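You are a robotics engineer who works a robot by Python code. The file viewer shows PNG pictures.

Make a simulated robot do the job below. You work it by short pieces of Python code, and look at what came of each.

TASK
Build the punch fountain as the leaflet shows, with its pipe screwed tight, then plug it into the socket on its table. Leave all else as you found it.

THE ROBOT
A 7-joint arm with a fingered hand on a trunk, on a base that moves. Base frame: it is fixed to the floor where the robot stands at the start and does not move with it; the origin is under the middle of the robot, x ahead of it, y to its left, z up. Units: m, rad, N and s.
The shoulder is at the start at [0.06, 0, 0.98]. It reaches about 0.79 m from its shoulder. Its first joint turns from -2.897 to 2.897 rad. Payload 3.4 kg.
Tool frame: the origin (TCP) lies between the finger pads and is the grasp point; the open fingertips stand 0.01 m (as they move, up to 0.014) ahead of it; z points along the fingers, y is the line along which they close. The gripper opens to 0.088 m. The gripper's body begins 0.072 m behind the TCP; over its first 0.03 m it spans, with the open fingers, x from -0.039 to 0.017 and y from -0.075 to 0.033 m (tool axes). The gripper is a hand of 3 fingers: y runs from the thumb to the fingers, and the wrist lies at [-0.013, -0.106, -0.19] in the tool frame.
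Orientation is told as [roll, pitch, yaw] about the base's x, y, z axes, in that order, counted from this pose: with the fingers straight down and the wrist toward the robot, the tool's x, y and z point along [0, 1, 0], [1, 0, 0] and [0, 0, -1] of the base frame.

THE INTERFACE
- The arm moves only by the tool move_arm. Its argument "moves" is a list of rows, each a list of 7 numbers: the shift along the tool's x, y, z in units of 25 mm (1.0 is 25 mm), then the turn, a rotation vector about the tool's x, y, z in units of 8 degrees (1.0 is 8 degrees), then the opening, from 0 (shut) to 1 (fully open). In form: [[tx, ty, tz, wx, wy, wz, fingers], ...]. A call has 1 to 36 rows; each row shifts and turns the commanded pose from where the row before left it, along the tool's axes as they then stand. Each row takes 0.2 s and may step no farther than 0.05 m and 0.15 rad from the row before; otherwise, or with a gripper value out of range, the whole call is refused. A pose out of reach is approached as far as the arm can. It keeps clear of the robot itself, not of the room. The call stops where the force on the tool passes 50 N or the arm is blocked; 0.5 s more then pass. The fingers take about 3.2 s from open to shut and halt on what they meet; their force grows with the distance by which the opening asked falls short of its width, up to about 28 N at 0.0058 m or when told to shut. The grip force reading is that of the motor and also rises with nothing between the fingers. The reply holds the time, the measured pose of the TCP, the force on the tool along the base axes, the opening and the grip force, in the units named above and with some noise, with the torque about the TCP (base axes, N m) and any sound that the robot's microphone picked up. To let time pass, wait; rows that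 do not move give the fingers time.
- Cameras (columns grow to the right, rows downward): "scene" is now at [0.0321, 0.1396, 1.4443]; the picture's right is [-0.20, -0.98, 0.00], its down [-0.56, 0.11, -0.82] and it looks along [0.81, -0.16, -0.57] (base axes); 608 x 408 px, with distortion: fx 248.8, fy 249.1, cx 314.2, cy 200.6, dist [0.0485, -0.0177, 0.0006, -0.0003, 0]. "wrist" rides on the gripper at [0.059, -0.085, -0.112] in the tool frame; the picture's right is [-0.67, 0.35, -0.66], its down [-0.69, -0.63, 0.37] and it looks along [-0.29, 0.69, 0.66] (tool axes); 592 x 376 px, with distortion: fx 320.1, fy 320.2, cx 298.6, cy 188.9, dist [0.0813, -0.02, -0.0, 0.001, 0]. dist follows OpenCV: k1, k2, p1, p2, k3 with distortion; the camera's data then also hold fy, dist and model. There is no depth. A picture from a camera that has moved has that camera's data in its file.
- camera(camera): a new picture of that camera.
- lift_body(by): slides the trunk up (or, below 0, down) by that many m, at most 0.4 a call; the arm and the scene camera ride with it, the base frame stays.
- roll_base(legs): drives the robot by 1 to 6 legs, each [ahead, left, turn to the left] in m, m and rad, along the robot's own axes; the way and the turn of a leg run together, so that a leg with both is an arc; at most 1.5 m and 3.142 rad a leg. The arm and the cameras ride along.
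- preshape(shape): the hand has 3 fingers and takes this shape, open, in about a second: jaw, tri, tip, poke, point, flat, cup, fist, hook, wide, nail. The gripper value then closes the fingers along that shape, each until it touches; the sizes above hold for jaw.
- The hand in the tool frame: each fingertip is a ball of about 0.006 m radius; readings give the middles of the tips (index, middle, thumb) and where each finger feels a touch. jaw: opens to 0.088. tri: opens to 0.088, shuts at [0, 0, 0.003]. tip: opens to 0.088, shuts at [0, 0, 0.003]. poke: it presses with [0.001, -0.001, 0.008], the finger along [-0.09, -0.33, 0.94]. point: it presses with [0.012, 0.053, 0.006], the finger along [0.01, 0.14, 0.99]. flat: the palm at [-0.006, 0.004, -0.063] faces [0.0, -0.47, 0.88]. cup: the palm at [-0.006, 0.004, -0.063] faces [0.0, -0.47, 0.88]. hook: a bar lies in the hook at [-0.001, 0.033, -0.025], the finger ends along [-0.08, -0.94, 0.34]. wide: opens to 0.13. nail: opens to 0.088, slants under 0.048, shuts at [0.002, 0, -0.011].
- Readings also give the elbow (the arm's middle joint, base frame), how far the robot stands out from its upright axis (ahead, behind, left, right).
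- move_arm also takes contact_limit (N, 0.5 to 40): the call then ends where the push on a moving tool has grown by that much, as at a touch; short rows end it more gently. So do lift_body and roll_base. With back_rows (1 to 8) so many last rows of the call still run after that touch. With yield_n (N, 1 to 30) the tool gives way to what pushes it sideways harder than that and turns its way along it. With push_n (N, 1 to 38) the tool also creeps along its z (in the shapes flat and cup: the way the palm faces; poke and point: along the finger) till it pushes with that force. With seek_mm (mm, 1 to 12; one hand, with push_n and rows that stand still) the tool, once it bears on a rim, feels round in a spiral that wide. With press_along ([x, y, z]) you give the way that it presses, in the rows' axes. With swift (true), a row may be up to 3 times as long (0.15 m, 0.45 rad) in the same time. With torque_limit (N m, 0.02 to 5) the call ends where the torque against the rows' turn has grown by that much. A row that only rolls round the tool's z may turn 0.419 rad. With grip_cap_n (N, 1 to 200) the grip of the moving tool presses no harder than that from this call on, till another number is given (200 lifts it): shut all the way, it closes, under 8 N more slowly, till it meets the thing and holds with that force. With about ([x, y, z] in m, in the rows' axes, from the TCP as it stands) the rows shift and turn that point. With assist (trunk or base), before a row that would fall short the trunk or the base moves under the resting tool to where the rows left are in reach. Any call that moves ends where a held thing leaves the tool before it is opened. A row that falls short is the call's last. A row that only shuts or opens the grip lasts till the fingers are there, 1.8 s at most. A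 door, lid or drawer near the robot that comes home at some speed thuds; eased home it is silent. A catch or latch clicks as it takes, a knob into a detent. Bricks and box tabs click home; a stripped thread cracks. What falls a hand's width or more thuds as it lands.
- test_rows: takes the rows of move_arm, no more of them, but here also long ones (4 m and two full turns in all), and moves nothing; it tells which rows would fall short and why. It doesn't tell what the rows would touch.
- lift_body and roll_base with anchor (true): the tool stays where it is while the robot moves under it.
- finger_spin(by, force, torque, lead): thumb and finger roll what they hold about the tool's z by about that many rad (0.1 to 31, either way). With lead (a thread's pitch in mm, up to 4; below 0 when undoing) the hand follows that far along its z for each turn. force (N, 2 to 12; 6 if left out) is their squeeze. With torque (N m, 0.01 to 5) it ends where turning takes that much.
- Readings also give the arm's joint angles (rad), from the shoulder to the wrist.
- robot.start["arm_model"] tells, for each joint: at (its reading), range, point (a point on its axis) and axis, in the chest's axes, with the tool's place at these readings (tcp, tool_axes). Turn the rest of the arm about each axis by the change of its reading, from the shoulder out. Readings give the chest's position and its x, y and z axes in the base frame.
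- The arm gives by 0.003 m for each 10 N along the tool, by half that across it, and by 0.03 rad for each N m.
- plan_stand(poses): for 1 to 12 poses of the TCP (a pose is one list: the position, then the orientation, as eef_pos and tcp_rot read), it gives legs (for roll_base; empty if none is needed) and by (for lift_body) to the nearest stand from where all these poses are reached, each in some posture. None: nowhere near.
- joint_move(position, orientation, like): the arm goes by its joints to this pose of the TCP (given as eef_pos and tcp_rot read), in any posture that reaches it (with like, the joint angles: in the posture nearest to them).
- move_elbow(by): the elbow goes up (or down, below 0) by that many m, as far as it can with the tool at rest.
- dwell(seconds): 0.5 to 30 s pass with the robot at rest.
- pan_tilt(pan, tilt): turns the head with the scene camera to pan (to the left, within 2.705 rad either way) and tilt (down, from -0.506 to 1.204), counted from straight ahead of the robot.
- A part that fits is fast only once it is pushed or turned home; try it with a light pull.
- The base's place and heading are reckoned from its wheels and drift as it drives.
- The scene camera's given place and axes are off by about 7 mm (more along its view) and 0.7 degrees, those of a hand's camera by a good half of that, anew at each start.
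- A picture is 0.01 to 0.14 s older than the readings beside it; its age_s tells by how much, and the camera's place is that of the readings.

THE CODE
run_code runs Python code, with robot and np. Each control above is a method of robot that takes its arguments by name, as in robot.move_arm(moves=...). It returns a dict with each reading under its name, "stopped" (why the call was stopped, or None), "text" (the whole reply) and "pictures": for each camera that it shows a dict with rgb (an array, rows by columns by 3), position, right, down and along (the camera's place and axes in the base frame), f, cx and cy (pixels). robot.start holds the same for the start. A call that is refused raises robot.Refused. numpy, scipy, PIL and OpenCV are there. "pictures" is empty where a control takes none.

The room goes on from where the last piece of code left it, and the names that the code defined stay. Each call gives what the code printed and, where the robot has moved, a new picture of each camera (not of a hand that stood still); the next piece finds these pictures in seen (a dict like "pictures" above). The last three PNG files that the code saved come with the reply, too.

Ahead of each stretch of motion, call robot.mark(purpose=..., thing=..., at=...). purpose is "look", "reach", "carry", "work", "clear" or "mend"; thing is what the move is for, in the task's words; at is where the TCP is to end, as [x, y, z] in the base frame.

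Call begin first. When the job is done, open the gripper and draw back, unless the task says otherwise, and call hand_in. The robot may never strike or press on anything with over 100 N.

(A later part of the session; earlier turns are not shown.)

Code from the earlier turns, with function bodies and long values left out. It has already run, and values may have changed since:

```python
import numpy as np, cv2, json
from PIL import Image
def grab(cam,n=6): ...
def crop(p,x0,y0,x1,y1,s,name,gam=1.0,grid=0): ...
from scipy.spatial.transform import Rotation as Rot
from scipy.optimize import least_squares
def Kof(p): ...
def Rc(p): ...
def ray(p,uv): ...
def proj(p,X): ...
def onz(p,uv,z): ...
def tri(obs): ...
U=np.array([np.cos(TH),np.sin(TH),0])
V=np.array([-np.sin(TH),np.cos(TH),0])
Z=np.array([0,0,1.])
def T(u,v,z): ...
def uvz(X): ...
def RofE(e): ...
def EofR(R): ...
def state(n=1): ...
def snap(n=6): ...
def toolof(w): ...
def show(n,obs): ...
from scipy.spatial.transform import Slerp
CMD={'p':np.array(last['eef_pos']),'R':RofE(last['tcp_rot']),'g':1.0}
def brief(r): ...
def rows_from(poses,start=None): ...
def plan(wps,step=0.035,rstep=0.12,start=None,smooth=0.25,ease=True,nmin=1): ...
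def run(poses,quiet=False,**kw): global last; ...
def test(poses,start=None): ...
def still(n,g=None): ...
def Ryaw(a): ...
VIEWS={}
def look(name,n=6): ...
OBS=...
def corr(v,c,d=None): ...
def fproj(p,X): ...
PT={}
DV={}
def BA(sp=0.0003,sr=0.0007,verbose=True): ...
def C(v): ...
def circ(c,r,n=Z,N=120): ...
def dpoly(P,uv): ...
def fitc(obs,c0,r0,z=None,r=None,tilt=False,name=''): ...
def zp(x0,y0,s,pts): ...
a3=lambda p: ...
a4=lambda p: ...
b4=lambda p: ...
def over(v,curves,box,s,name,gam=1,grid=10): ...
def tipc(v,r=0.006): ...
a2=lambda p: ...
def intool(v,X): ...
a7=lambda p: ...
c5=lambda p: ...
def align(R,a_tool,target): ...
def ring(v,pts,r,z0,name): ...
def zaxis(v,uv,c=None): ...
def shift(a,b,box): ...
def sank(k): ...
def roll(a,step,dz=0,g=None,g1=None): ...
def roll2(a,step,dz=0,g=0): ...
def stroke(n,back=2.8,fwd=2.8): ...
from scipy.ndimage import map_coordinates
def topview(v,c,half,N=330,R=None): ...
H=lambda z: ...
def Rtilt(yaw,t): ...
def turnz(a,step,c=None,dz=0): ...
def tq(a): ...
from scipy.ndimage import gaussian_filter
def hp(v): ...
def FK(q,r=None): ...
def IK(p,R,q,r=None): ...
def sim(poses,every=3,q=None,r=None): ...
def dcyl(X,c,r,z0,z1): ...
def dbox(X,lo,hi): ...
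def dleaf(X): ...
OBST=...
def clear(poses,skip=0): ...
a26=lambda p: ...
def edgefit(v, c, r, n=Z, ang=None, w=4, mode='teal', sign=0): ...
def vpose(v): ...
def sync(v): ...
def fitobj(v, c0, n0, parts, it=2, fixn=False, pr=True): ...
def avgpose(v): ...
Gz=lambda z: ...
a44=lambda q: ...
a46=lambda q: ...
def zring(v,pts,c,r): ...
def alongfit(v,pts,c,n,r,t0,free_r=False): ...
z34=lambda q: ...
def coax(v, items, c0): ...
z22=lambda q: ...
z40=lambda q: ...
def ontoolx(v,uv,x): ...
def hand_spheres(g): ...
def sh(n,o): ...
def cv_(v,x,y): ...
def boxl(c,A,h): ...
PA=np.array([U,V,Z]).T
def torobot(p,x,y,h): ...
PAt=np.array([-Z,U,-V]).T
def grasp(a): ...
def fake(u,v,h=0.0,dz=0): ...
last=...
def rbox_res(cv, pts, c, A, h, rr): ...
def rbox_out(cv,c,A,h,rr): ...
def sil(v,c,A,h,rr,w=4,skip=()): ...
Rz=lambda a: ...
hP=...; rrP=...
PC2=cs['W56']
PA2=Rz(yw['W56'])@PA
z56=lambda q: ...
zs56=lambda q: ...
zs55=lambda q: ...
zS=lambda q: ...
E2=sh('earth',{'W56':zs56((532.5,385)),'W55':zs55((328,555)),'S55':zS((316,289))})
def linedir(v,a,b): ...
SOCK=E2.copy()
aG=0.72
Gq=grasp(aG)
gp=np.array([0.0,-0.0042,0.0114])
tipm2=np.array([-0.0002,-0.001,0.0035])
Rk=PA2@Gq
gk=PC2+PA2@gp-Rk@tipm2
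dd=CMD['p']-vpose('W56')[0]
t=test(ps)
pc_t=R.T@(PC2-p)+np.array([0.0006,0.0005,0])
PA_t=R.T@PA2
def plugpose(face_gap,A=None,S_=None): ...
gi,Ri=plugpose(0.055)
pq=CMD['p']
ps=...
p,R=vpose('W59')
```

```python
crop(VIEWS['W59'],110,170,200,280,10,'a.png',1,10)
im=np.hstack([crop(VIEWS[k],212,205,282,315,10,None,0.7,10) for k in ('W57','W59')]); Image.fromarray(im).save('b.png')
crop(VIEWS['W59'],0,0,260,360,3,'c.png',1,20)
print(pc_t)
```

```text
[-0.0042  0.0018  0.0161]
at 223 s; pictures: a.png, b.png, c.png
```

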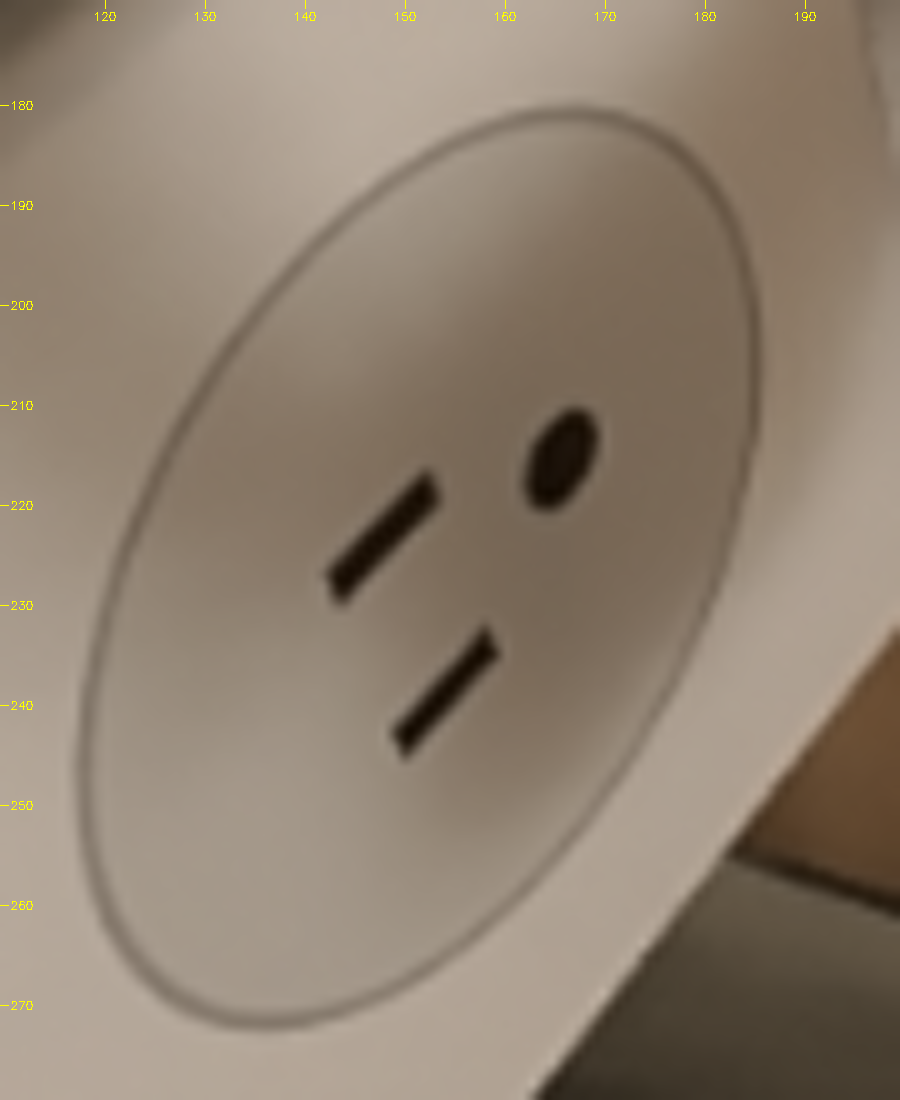

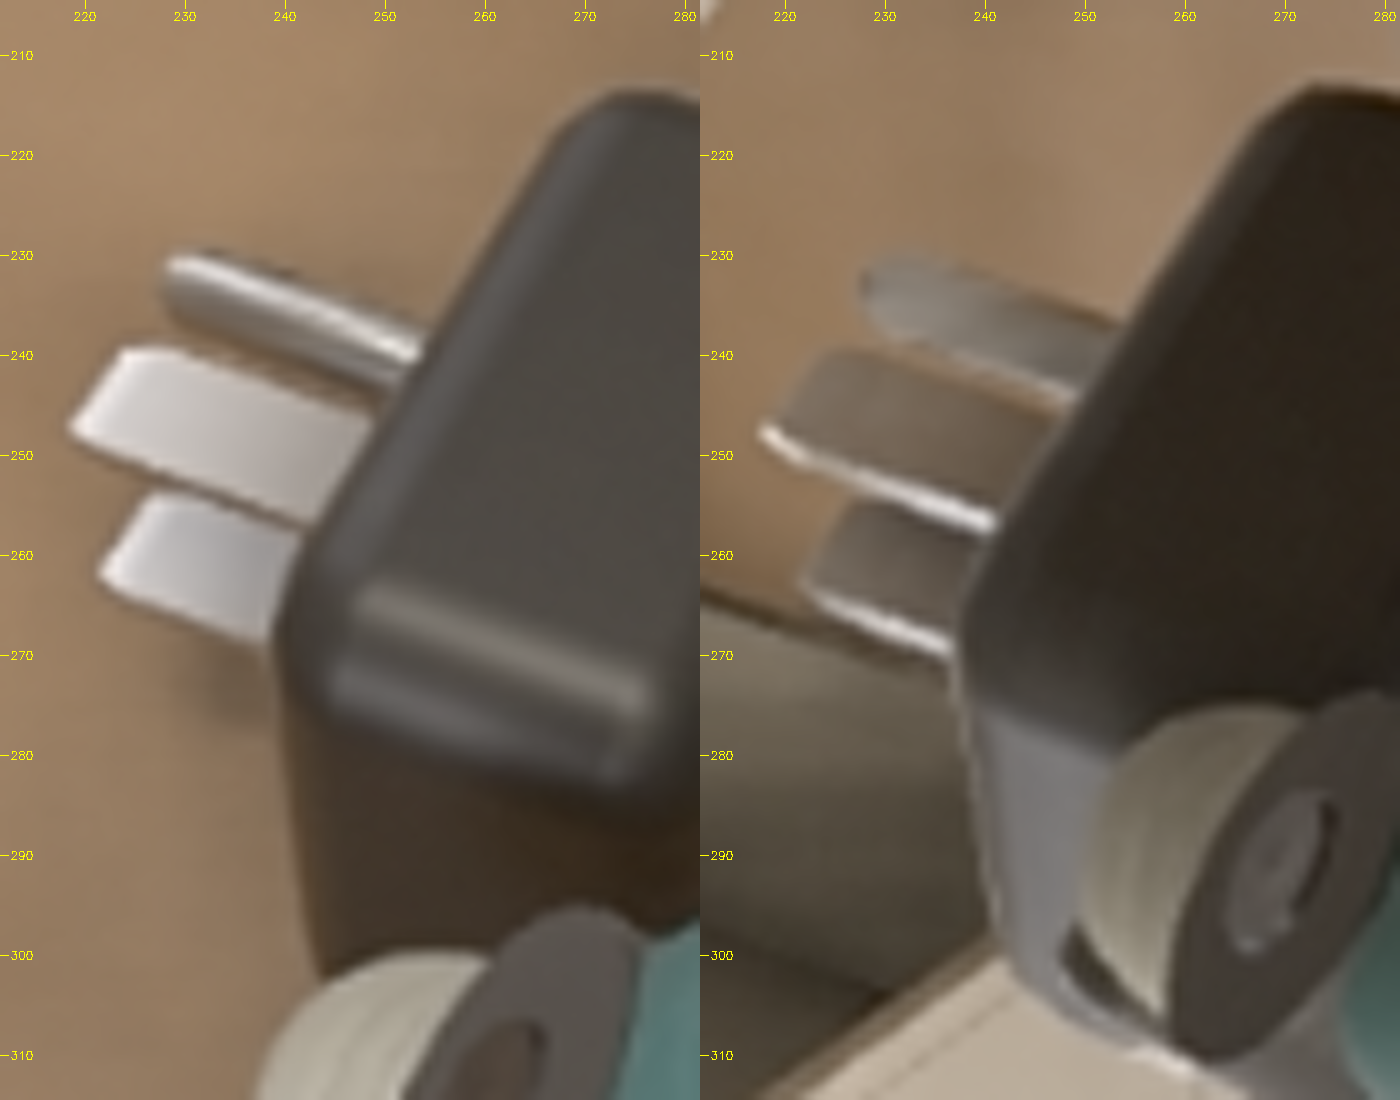

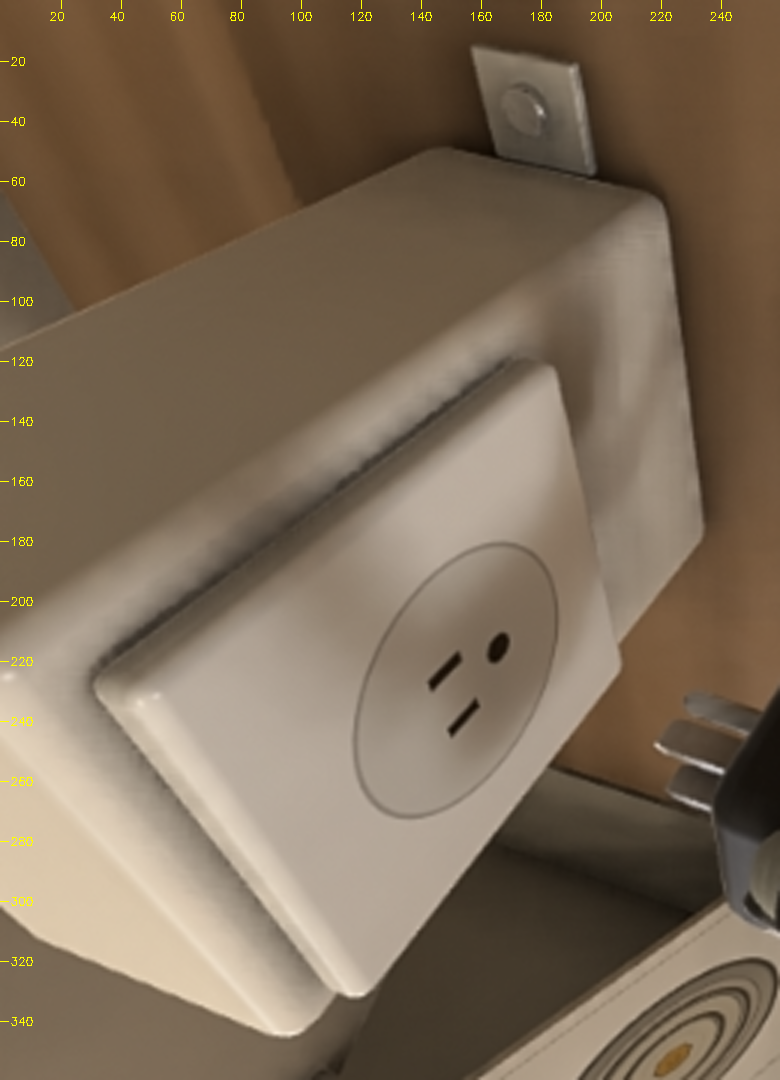

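```python
z59=lambda q:zp(110,170,10,[q])[0]
OBS['n_earth']={'W56':zs56((532.5,385)),'W55':zs55((328,555)),'S55':zS((316,289)),'W59':z59((562,460))}
OBS['n_slotL']={'W56':zs56((507,277)),'W55':zs55((300,501)),'S55':zS((306,264)),'W59':z59((445,692))}
OBS['n_slotR']={'W56':zs56((603,300.5)),'S55':zS((341,259)),'W59':z59((384,537))}
OBS['n_screwL']={'W56':zs56((133,730)),'W55':zs55((86,630)),'S55':zS((89,419))}
OBS['n_screwR']={'W55':zs55((616,775)),'W59':zp(0,0,3,[(523,110)])[0]}
BA(sp=0.001,sr=0.002,verbose=False)
for k in ('n_earth','n_slotL','n_slotR','n_screwL','n_screwR'): print(k,uvz(PT[k]),{v:np.round(fproj(C(v),PT[k])[0]-uv,1) for v,uv in OBS[k].items()})
print({k:(DV[k]*1000).round(1) for k in ('W55','W56','W59')})
def ringpts(v,c,r,n,w=3,ang=None):
    g=VIEWS[v]['rgb'].mean(-1); P=fproj(C(v),circ(c,r,n,72))[:-1]; cc=P.mean(0); t=np.roll(P,-1,0)-np.roll(P,1,0); nn=np.c_[t[:,1],-t[:,0]]; nn/=np.linalg.norm(nn,axis=1)[:,None]; s=np.arange(-w-2,w+2.01,0.1); out=[]
    for p,d in zip(P,nn):
        a=np.degrees(np.arctan2(-(p-cc)[1],(p-cc)[0]))%360
        if ang is not None and not any((a-lo)%360<=(hi-lo)%360 for lo,hi in ang): continue
        pr=gaussian_filter(map_coordinates(g,[p[1]+s*d[1],p[0]+s*d[0]],order=3),7,order=2)[20:-20]; out.append(p+d*s[20:-20][pr.argmax()])
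    return np.array(out)
SOCK=PT['n_earth'].copy()
SM=np.array([[0,0,0],[-0.0119,0,-0.00635],[-0.0119,0,0.00635]])  # earth, slotL, slotR in (D,P,S)
def sockfit(v,holes,Rr,dr,ang=None,free=False,SMx=None):
    cv=C(v); SMx=SM if SMx is None else SMx; x=np.r_[SOCK,0,0,0]
    for it in range(2):
        A=Rot.from_rotvec(x[3:]).as_matrix()@PAt; rp=ringpts(v,x[:3]-dr*A[:,0],Rr,A[:,1],4 if it==0 else 2,ang)
        def res(x):
            A=Rot.from_rotvec(x[3:]).as_matrix()@PAt
            return np.r_[dpoly(fproj(cv,circ(x[:3]-dr*A[:,0],Rr,A[:,1],240)),rp),3*np.ravel([fproj(cv,x[:3]+A@SMx[i])[0]-uv for i,uv in holes.items()]),x[3:]*(0.1 if free else 60)]
        s=least_squares(res,x,x_scale=0.001,loss='cauchy',f_scale=0.5); x=s.x
    print(v,'earth',uvz(x[:3]),'rot uvz',uvz(x[3:]),np.median(abs(s.fun)).round(2)); return x[:3],Rot.from_rotvec(x[3:]).as_matrix()@PAt
for v in ('W56','W59'):
    cv=C(v); rp=ringpts(v,SOCK+0.009*Z,0.0265,U,4); X=np.array([cv['position']+ray(cv,q)*((SOCK-cv['position'])@U)/(ray(cv,q)@U) for q in list(rp)+[OBS[k][v] for k in ('n_earth','n_slotL','n_slotR')]]); Y=np.c_[X@V,X[:,2]]; Y-=Y[-3]
    s=least_squares(lambda x:np.linalg.norm(Y[:-3]-x[:2],axis=1)-x[2],[0,0.009,0.026],loss='cauchy',f_scale=0.0003); print(v,s.x.round(5),np.std(s.fun).round(5),Y[-2:])
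```

```text
cost 22.127462708725957 W [ 0.0007 -0.0016 -0.0002  0.0006  0.0045  0.0017] [0.0006 0.0006 0.0013 0.0026 0.0025 0.0025] 
S [-0.0019  0.0008 -0.0052  0.0094  0.0114  0.0094]
W3 0 [0.3174 0.2155]
W3 2 [-3.6394  0.8135]
S2 2 [-1.0274  0.2453]
S2 0 [0.3178 0.8208]
W5 0 [ 0.9979 -0.9618]
W5 2 [0.4123 0.0788]
n_earth [ 0.8011 -0.4049  0.892 ] {'W56': array([-0. ,  0.1]), 'W55': array([-0., -0.]), 'S55': array([ 0.1, -0.1]), 'W59': array([-0.,  0.])}
n_slotL [ 0.8012 -0.3985  0.9039] {'W56': array([-0.1, -0. ]), 'W55': array([-0.,  0.]), 'S55': array([ 0.2, -0.1]), 'W59': array([-0., -0.])}
n_slotR [ 0.8011 -0.4114  0.904 ] {'W56': array([-0. ,  0.1]), 'S55': array([0.1, 0. ]), 'W59': array([-0.1,  0.1])}
n_screwL [ 0.839  -0.3425  0.8043] {'W56': array([-0. , -0.1]), 'W55': array([0.1, 0.1]), 'S55': array([-0.2,  0.2])}
n_screwR [ 0.8408 -0.4677  0.8042] {'W55': array([ 0.1, -0.4]), 'W59': array([ 0.2, -0. ])}
{'W55': array([ 0.7,  0.2,  0.4,  0.5, -1.7, -0.2]), 'W56': array([-0.4,  0.1, -0.7, -0.3,  0.8,  0.4]), 'W59': array([-0.3, -0. ,  0.2, -0. ,  0.5,  0. ])}
W56 [-0.0001  0.0078  0.0247] 8e-05 [[ 0.0063  0.0119]
 [-0.0064  0.012 ]]
W59 [-0.0001  0.0081  0.0249] 0.00085 [[ 0.0062  0.0121]
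 [-0.0064  0.012 ]]
at 223 s; pictures: none, as the robot has not moved
```

```python
Es,As=sockfit('W59',{0:OBS['n_earth']['W59'],1:OBS['n_slotL']['W59'],2:OBS['n_slotR']['W59']},0.02475,0.0079,free=True)
Es,As=sockfit('W59',{0:OBS['n_earth']['W59'],1:OBS['n_slotL']['W59'],2:OBS['n_slotR']['W59']},0.02475,0.0079)
zc=lambda q:zp(0,0,3,[q])[0]
print('yaw59',linedir('W59',zc((667,230)),zc((703,515))),linedir('W59',zc((558,385)),zc((620,650))),linedir('W59',zc((100,706)),zc((325,979))),'screws',np.arctan2(-(PT['n_screwL']-PT['n_screwR'])@U,0.125))
# plug on the table in W57
v='W57'; cv=C(v); c=PC2.copy(); y=0
for it in range(2):
    rs=[ray(cv,q) for q in sil(v,c,Rz(y)@PA,hP,rrP,4,[(215,228,256,272),(290,205,315,230),(236,292,300,330)])]
    s=least_squares(lambda x:rbox_res(cv,rs,np.r_[x[:2],PC2[2]],Rz(x[2])@PA,hP,rrP),[*c[:2],y],x_scale=0.001,loss='soft_l1',f_scale=0.3); c=np.r_[s.x[:2],PC2[2]]; y=s.x[2]
p,R=vpose(v); A57=Rz(y/2)@PA; pc_t=R.T@(c-p); PA_t=R.T@A57; print(uvz(c),y,pc_t)
for n,q,S_ in (('earth tip',(227.6,232.0),0),('bladeR tip',(221.2,243.4),0.00635),('bladeL tip',(224,257.8),-0.00635)): print(n,A57.T@(onz(cv,q,c[2]+S_)-c))
def pins(v,uvs):
    p,R=vpose(v); cv=C(v); A=R@PA_t; c=p+R@pc_t; out=[]
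    for q,S_ in zip(uvs,(0,-0.00635,0.00635)):
        d=ray(cv,q); out.append(cv['position']+d*((c+A[:,2]*(S_+0.0003)-cv['position'])@A[:,2])/(d@A[:,2]))
    return np.array(out)
tipsuv=[(227.1,232.8),(223.7,258.8),(220.5,244.0)]
TP=pins('W59',tipsuv); p,R=vpose('W59'); TP_t=(TP-p)@R
print('pin - hole (D,P,S)',(TP-Es)@As-SM); print('rot err',uvz(Rot.from_matrix(R@PA_t@As.T).as_rotvec()))
```

```text
W59 earth [ 0.8    -0.4065  0.893 ] rot uvz [ 0.0064 -0.0024 -0.0057] 0.02
W59 earth [ 0.8    -0.4065  0.8929] rot uvz [ 0.0034 -0.0022 -0.0051] 0.02
yaw59 0.0013888661497295609 0.005589389894327483 0.020619557688222344 screws 0.014759371210409787
[ 0.58   -0.3948  0.8198] 0.01177501769408698 [-0.0052  0.0008  0.0158]
earth tip [0.0088 0.032  0.    ]
bladeR tip [-0.003   0.0283  0.0063]
bladeL tip [-0.0029  0.0283 -0.0063]
pin - hole (D,P,S) [[ 0.0029 -0.0358 -0.002 ]
 [ 0.0031 -0.0396 -0.0021]
 [ 0.003  -0.0394 -0.0021]]
rot err [-0.009   0.0029  0.0012]
at 223 s; pictures: none, as the robot has not moved
```

```python
Q=Rot.from_rotvec(0.007*U-0.002*V+0.002*Z).as_matrix(); cpt=CMD['p']+CMD['R']@TP_t.mean(0)
Rn=Q@CMD['R']; p0=cpt+Q@(CMD['p']-cpt); lat=0.003*Z-0.0018*V
run(plan([(p0+lat+0.012*U,Rn,0),(p0+lat+0.031*U,Rn,0)],step=0.008),contact_limit=3)
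look('60'); p,R=vpose('W60'); print('by pose',(p+TP_t@R.T-Es)@As-SM)
over('W60',[[Es+As@m] for m in SM]+[[p+R@t] for t in TP_t],(170,185,290,295),10,'a.png',0.8)
crop(VIEWS['S60'],360,120,430,180,14,'b.png',0.7,10)
```

```text
t 224.8 stopped None pos [0.8618, 0.0851, 0.9018] uvz [ 0.7581 -0.4186  0.9018] rot [-1.739, 1.559, 2.85] F [-0.5, 0.1, -0.7] M [-0.03, 0.01, 0.05] open 0.0327 gf 22.5
    fingertips: [[0.0069, 0.0251, 0.0034], [-0.0081, 0.0245, 0.004], [0.0006, -0.0226, 0.0026]]
    touch: [[0.0071, 0.022, 0.0042], [-0.0074, 0.0222, 0.0038], [-0.0005, -0.0182, 0.0021]]
    joint angles: [0.684, 0.911, -0.183, 1.122, 1.098, 1.396, 1.154]
    elbow: [0.5405, -0.0375, 1.1139]
    joints allow a turn about the tool's z of: [0.349, -3.142]
    err mm [-1.4123  1.8316 -3.3005] rot [-0.0076  0.0039 -0.0033]
by pose [[ 0.0007 -0.0039 -0.0014]
 [ 0.0009 -0.0077 -0.0014]
 [ 0.0009 -0.0074 -0.0014]]
at 225 s; pictures: scene, wrist, a.png, b.png
```

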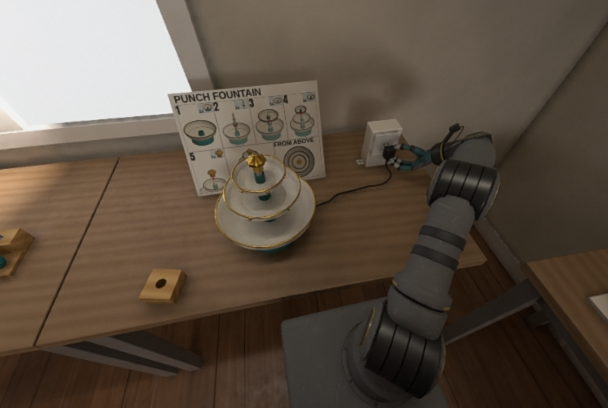

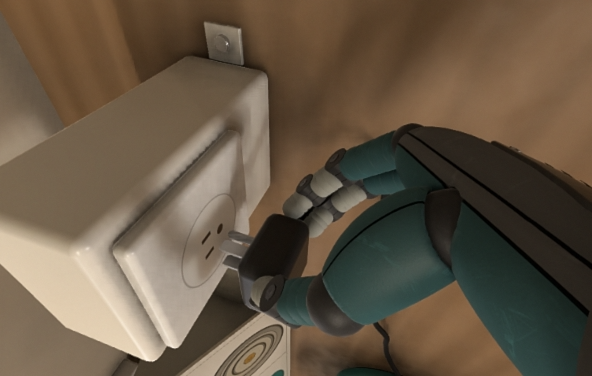

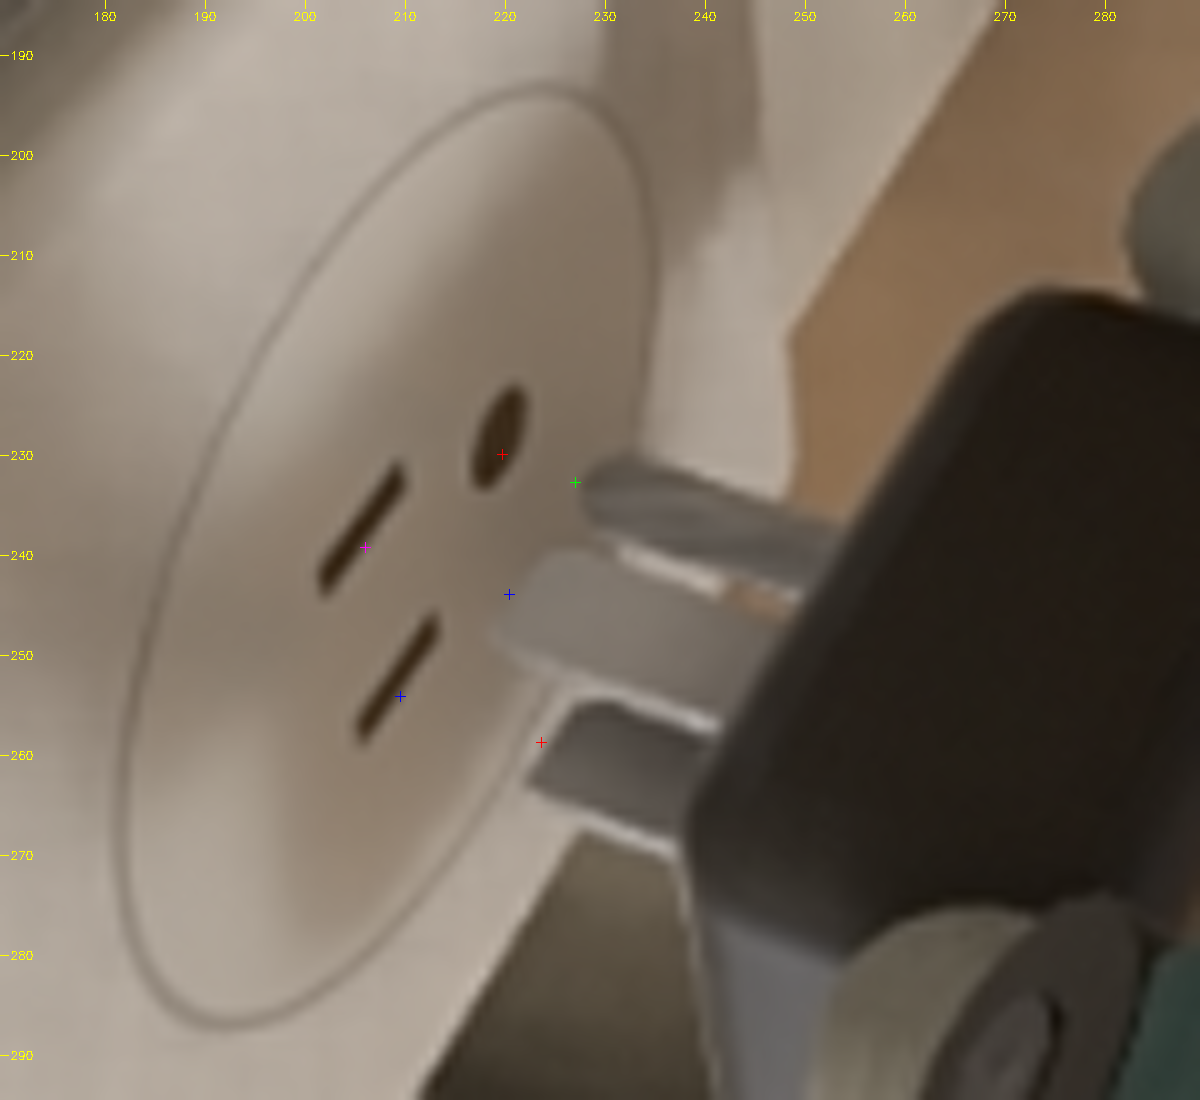

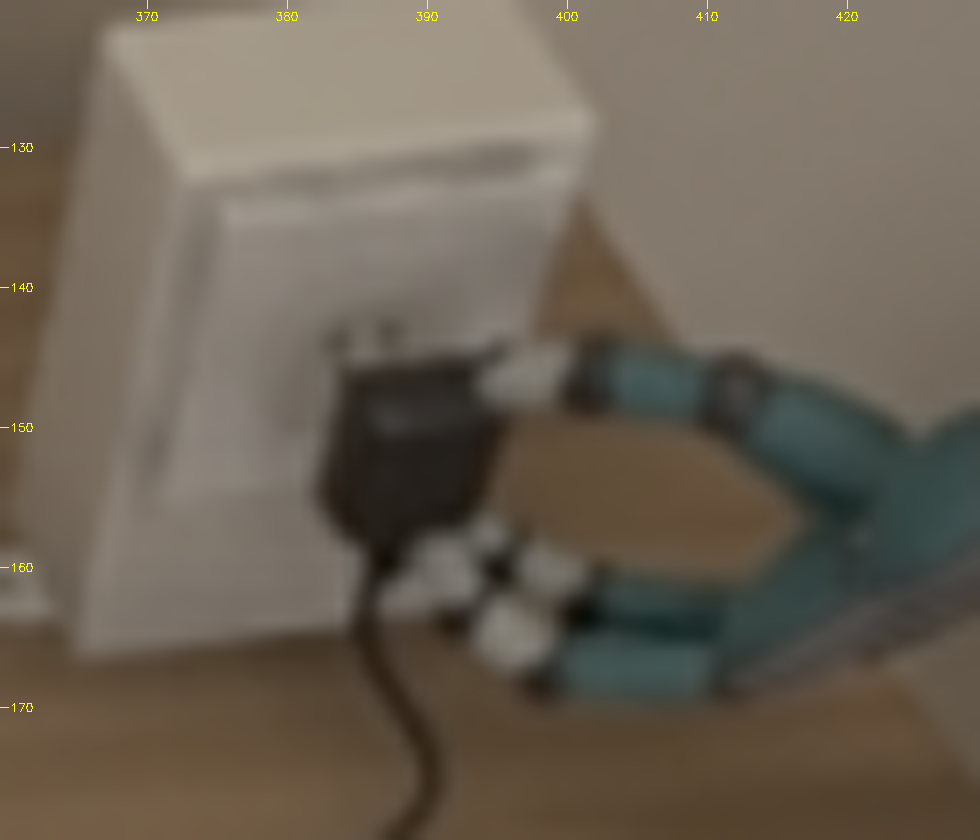

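```python
z60=lambda q:zp(170,185,10,[q])[0]
Es,As=sockfit('W60',{0:z60((499,438)),1:z60((398,679)),2:z60((362,530))},0.02485,0.0079,ang=[(10,300)])
TP=pins('W60',[(227.5,232.9),(224.5,258.8),(221.1,244.0)]); p,R=vpose('W60'); TP_t=(TP-p)@R
print('pin - hole (D,P,S)',(TP-Es)@As-SM); print('rot err',uvz(Rot.from_matrix(R@PA_t@As.T).as_rotvec()))
def scenecheck(k,skip):
    v='S'+k; p,R=vpose('W'+k); A=R@PA_t; c=p+R@pc_t; cv=C(v)
    from scipy.ndimage import map_coordinates as mc
    a=VIEWS['S55']['rgb'].mean(-1); b=VIEWS[v]['rgb'].mean(-1); yy,xx=np.mgrid[116:140,360:392]
    d=least_squares(lambda d:(mc(b,[yy+d[1],xx+d[0]],order=3)*d[2]+d[3]-a[116:140,360:392]).ravel(),[0,0,1,0]).x[:2]
    off=np.array(OBS['n_earth']['S55'])+d-fproj(cv,Es)[0]
    pts=sil(v,c,A,hP,rrP,2,skip)-off; rs=[ray(cv,q) for q in pts]
    s=least_squares(lambda x:rbox_res(cv,rs,c+x[0]*V+x[1]*Z,A,hP,rrP),[0,0],x_scale=0.001,loss='cauchy',f_scale=0.3); print(v,'px off',off,'plug extra v,z',s.x,len(pts),np.std(s.fun))
scenecheck('60',[(392,140,400,150),(384,156.5,400,170)])
```

```text
W60 earth [ 0.8004 -0.407   0.8923] rot uvz [-0.0004 -0.0021 -0.0036] 0.08
pin - hole (D,P,S) [[ 0.     -0.0046 -0.0019]
 [ 0.0004 -0.0085 -0.0019]
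 [ 0.0004 -0.0082 -0.0019]]
rot err [ 0.005   0.003  -0.0003]
S60 px off [-1.2755  0.143 ] plug extra v,z [-0.0015  0.0004] 50 0.1235182044114857
at 225 s; pictures: none, as the robot has not moved
```

```python
pq=CMD['p']-0.0011*V-0.0002*Z
robot.mark(purpose="work", thing="plug", at=list(pq+0.026*U))
run([(pq+d*U,CMD['R'],0) for d in np.arange(0.001,0.0181,0.0015)],contact_limit=4,grip_cap_n=28)
look('61'); p,R=vpose('W61'); print('by pose',(p+TP_t@R.T-Es)@As-SM, 'F uvz',uvz(np.array(last['contact_force'])))
over('W61',[[Es+As@m] for m in SM]+[[p+R@t] for t in TP_t],(195,185,325,305),9,'a.png',0.8)
```

```text
t 227.8 stopped stopped in row 12: the force on the tool changed by as much as was asked; the commanded pose now lies on the row's line, as far along as the tool got pos [0.8741, 0.0907, 0.9017] uvz [ 0.7714 -0.421   0.9017] rot [-1.923, 1.558, 2.668] F [0.5, -0.3, 0.8] M [-0.02, 0.01, 0.01] open 0.0303 gf 27.6
    fingertips: [[0.0068, 0.0237, 0.0025], [-0.0076, 0.0238, 0.0024], [0.0006, -0.0226, 0.0026]]
    touch: [[0.0073, 0.02, 0.0026], [-0.0069, 0.0206, 0.0028], [0.0006, -0.0182, 0.0017]]
    joint angles: [0.682, 0.965, -0.178, 1.028, 1.1, 1.403, 1.197]
    elbow: [0.5484, -0.0372, 1.0998]
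    joints allow a turn about the tool's z of: [0.349, -2.967]
    stopped in row 12: the force on the tool changed by as much as was asked; the commanded pose now lies on the row's line, as far along as the tool got
    err mm [0. 0. 0.] rot [0. 0. 0.]
by pose [[ 0.0004  0.0087 -0.    ]
 [ 0.0007  0.0048  0.    ]
 [ 0.0007  0.0051  0.    ]] F uvz [ 0.2417 -0.5306  0.8   ]
at 228 s; pictures: scene, wrist, a.png
```

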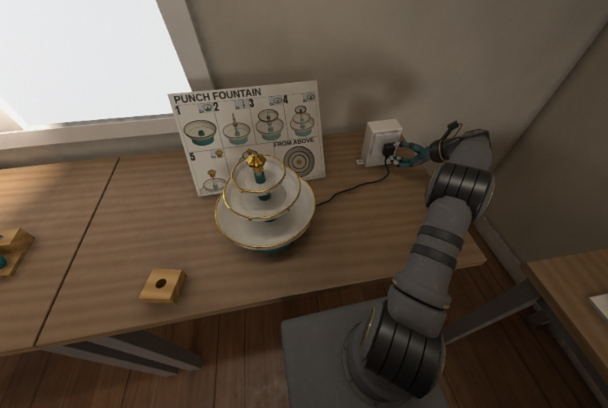

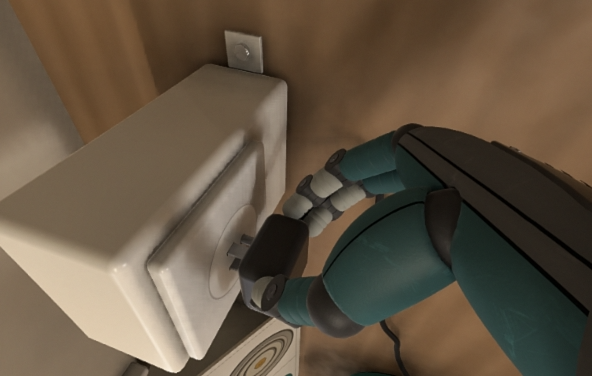

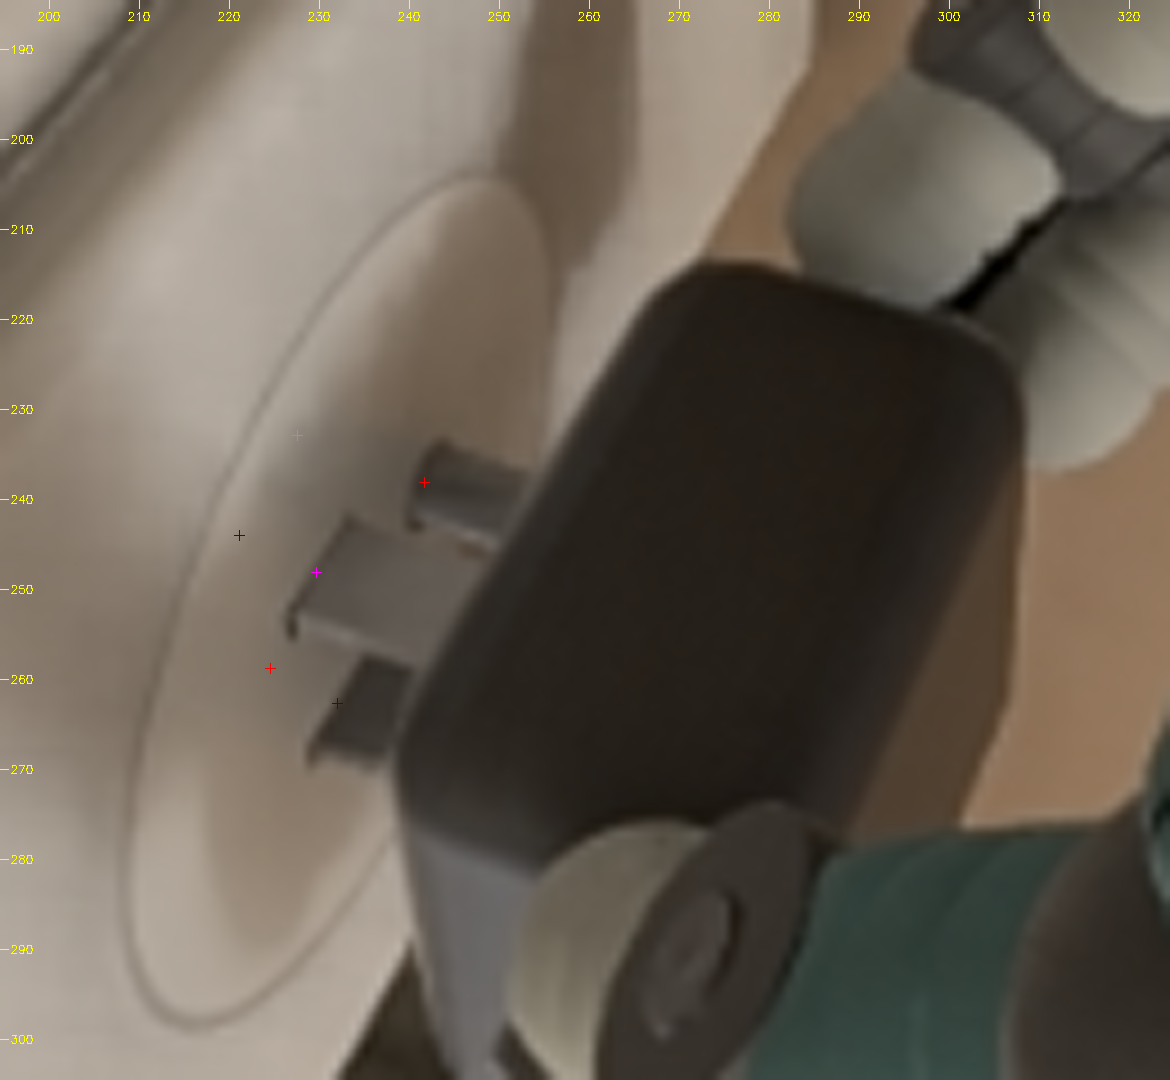

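```python
CMD['R']=Rn; pq=CMD['p'].copy()
run([(pq+d*U,Rn,0) for d in (0.002,0.0045,0.007,0.0095,0.012,0.012,0.012)])
look('62'); p,R=vpose('W62'); print('by pose',(p+TP_t@R.T-Es)@As-SM, 'F uvz',uvz(np.array(last['mean force'])))
crop(VIEWS['W62'],195,185,325,305,9,'a.png',0.8,10)
```

```text
t 229.4 stopped None pos [0.8793, 0.0916, 0.8998] uvz [ 0.7762 -0.4232  0.8998] rot [-1.737, 1.554, 2.86] F [-14.9, -12.2, -1.0] M [-0.06, 0.18, 0.15] open 0.0314 gf 28.3
    mean force: [-14.92, -12.33, 0.02]
    fingertips: [[0.0064, 0.024, 0.0026], [-0.0087, 0.0241, 0.0028], [-0.0026, -0.0223, 0.0018]]
    touch: [[0.006, 0.0211, 0.0043], [-0.0083, 0.022, 0.0042], [-0.0021, -0.0197, 0.0018]]
    joint angles: [0.684, 1.016, -0.175, 0.941, 1.093, 1.426, 1.234]
    elbow: [0.5513, -0.0389, 1.0876]
    joints allow a turn about the tool's z of: [0.175, -2.793]
    err mm [-4.6837 -5.9054 -1.9   ] rot [-0.0062  0.0086  0.0047]
by pose [[0.0011 0.0125 0.0025]
 [0.0014 0.0085 0.0026]
 [0.0014 0.009  0.0026]] F uvz [-19.2812  -1.6941   0.02  ]
at 229 s; pictures: scene, wrist, a.png
```

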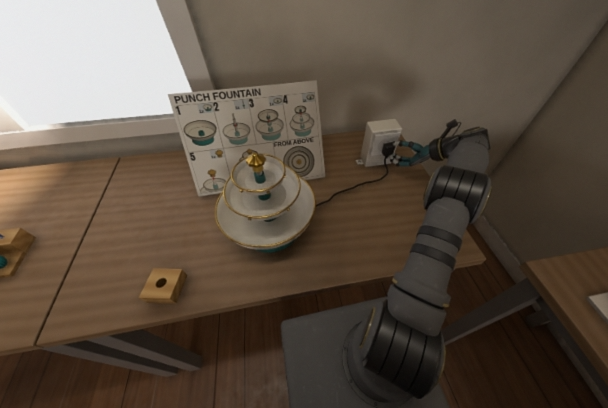

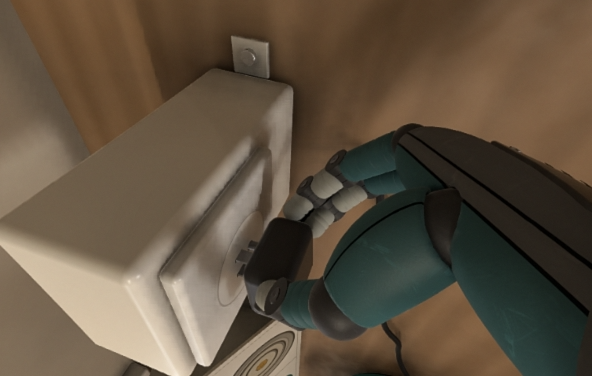

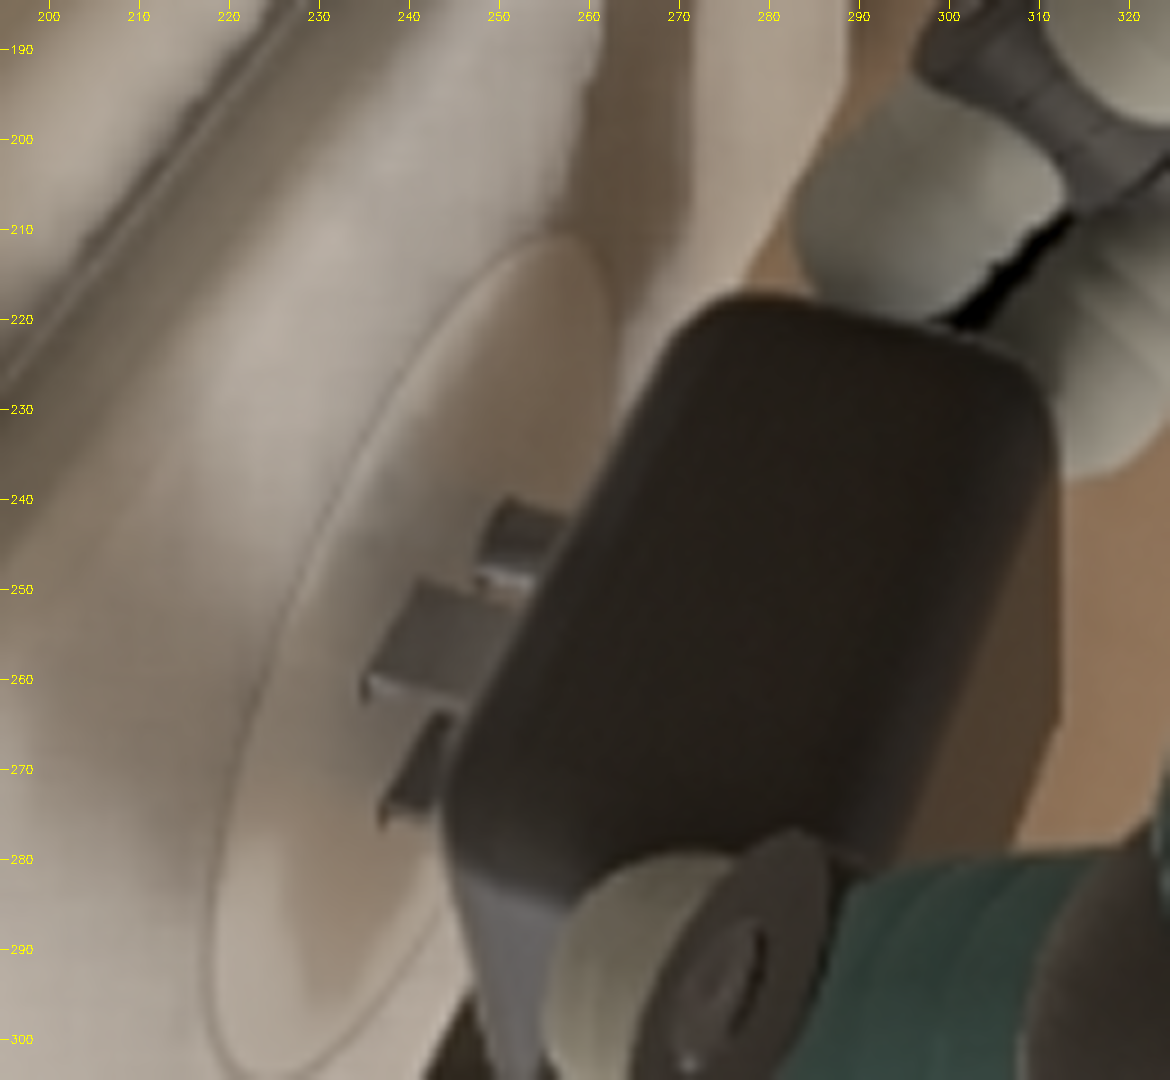

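```python
pq=CMD['p'].copy()
run([(pq+f*(0.004*V+0.001*Z+0.002*U),Rn,0) for f in (0.33,0.66,1,1,1)])
look('63'); p,R=vpose('W63'); print('by pose',(p+TP_t@R.T-Es)@As-SM, 'F uvz',uvz(np.array(last['mean force'])))
crop(VIEWS['W63'],195,185,325,305,9,'a.png',0.8,10)
```

```text
t 230.4 stopped None pos [0.8811, 0.0949, 0.9014] uvz [ 0.7795 -0.4215  0.9014] rot [-1.722, 1.556, 2.871] F [-9.7, -13.5, -1.5] M [-0.01, 0.08, 0.06] open 0.0322 gf 28.1
    mean force: [-9.96, -13.6, -1.64]
    fingertips: [[0.0064, 0.024, 0.0026], [-0.0087, 0.0241, 0.0028], [-0.0026, -0.0223, 0.0018]]
    touch: [[0.0068, 0.0208, 0.0031], [-0.0071, 0.0215, 0.0031], [-0.0017, -0.0189, 0.0022]]
    joint angles: [0.677, 1.005, -0.173, 0.955, 1.094, 1.412, 1.234]
    elbow: [0.5497, -0.0359, 1.09]
    joints allow a turn about the tool's z of: [0.175, -2.967]
    err mm [-2.2625 -7.0342 -1.3   ] rot [-0.007   0.0068  0.0007]
by pose [[0.0009 0.0168 0.0002]
 [0.0012 0.0129 0.0002]
 [0.0012 0.0133 0.0002]] F uvz [-15.9162  -5.553   -1.64  ]
at 230 s; pictures: scene, wrist, a.png
```

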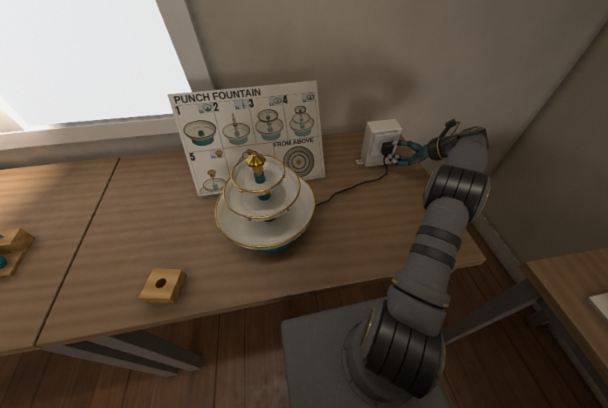

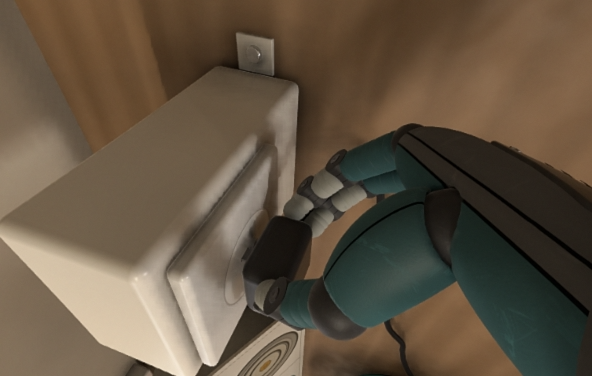

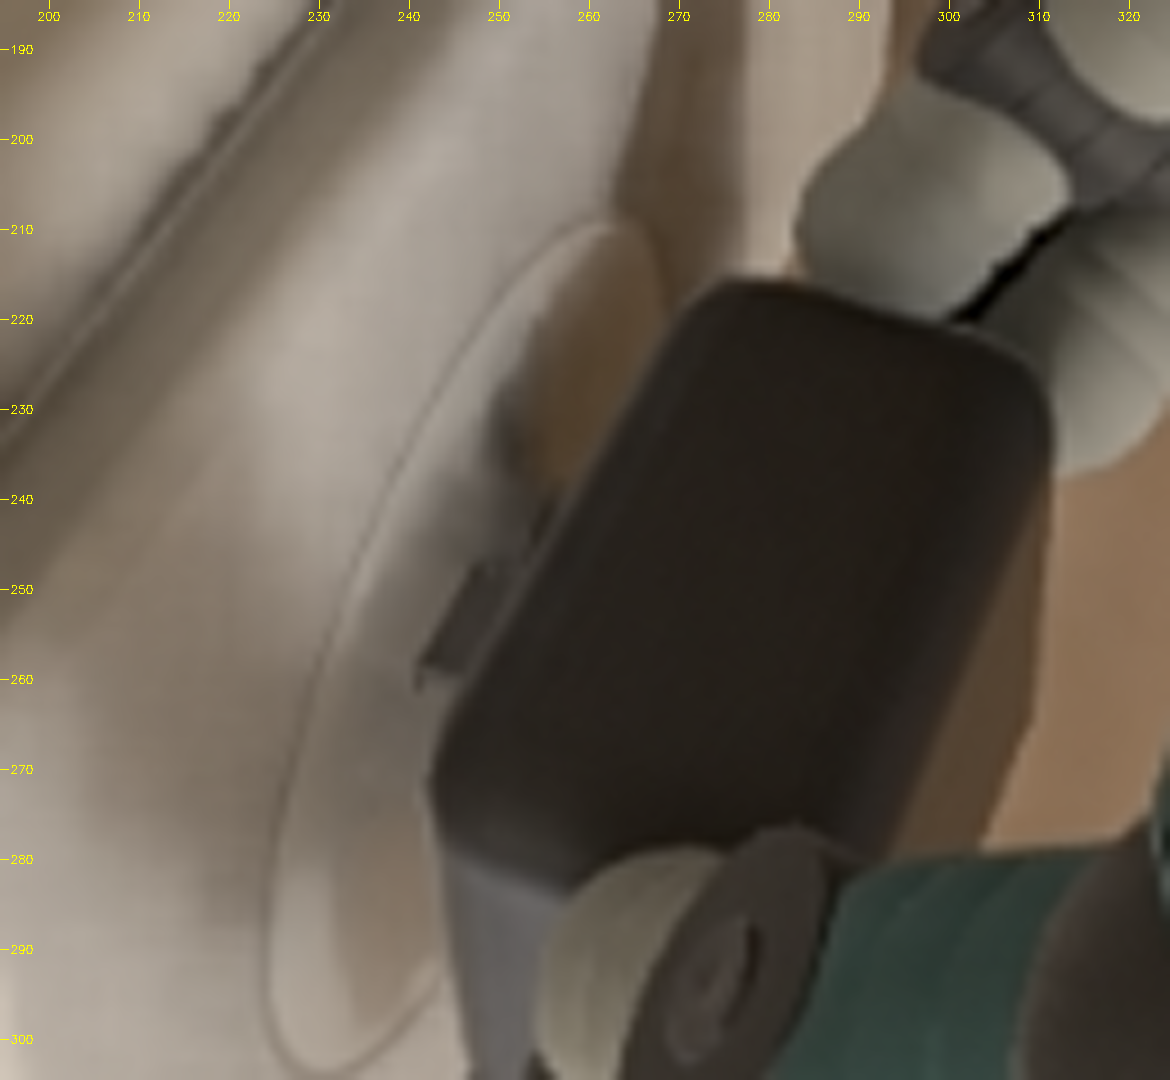

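```python
pq=CMD['p'].copy()
run([(pq+f*(0.001*V+0.0085*U),Rn,0) for f in (0.2,0.4,0.6,0.8,1,1,1)])
look('64'); p,R=vpose('W64'); print('by pose',(p+TP_t@R.T-Es)@As-SM, 'F uvz',uvz(np.array(last['mean force'])))
crop(VIEWS['W64'],205,185,335,315,9,'a.png',0.7,10)
crop(VIEWS['S64'],360,120,430,180,14,'b.png',0.7,10)
```

```text
t 231.9 stopped None pos [0.887, 0.0969, 0.9007] uvz [ 0.7855 -0.4232  0.9007] rot [-1.686, 1.555, 2.907] F [-13.7, -16.3, -1.6] M [-0.04, 0.16, 0.08] open 0.032 gf 27.8
    mean force: [-14.0, -17.01, -1.72]
    fingertips: [[0.0064, 0.024, 0.0026], [-0.0087, 0.0241, 0.0028], [-0.0026, -0.0223, 0.0018]]
    touch: [[0.0062, 0.0205, 0.0024], [-0.0085, 0.0221, 0.0041], [-0.0016, -0.0191, 0.0016]]
    joint angles: [0.675, 1.038, -0.171, 0.897, 1.093, 1.421, 1.262]
    elbow: [0.5519, -0.0366, 1.0832]
    joints allow a turn about the tool's z of: [0.175, -2.793]
    heard: snap
    err mm [ -2.7963 -10.6783  -2.    ] rot [-0.0073  0.0079  0.0007]
by pose [[0.0001 0.0223 0.0001]
 [0.0004 0.0184 0.0002]
 [0.0005 0.0188 0.0002]] F uvz [-21.1776  -6.0705  -1.72  ]
at 232 s; pictures: scene, wrist, a.png, b.png
```

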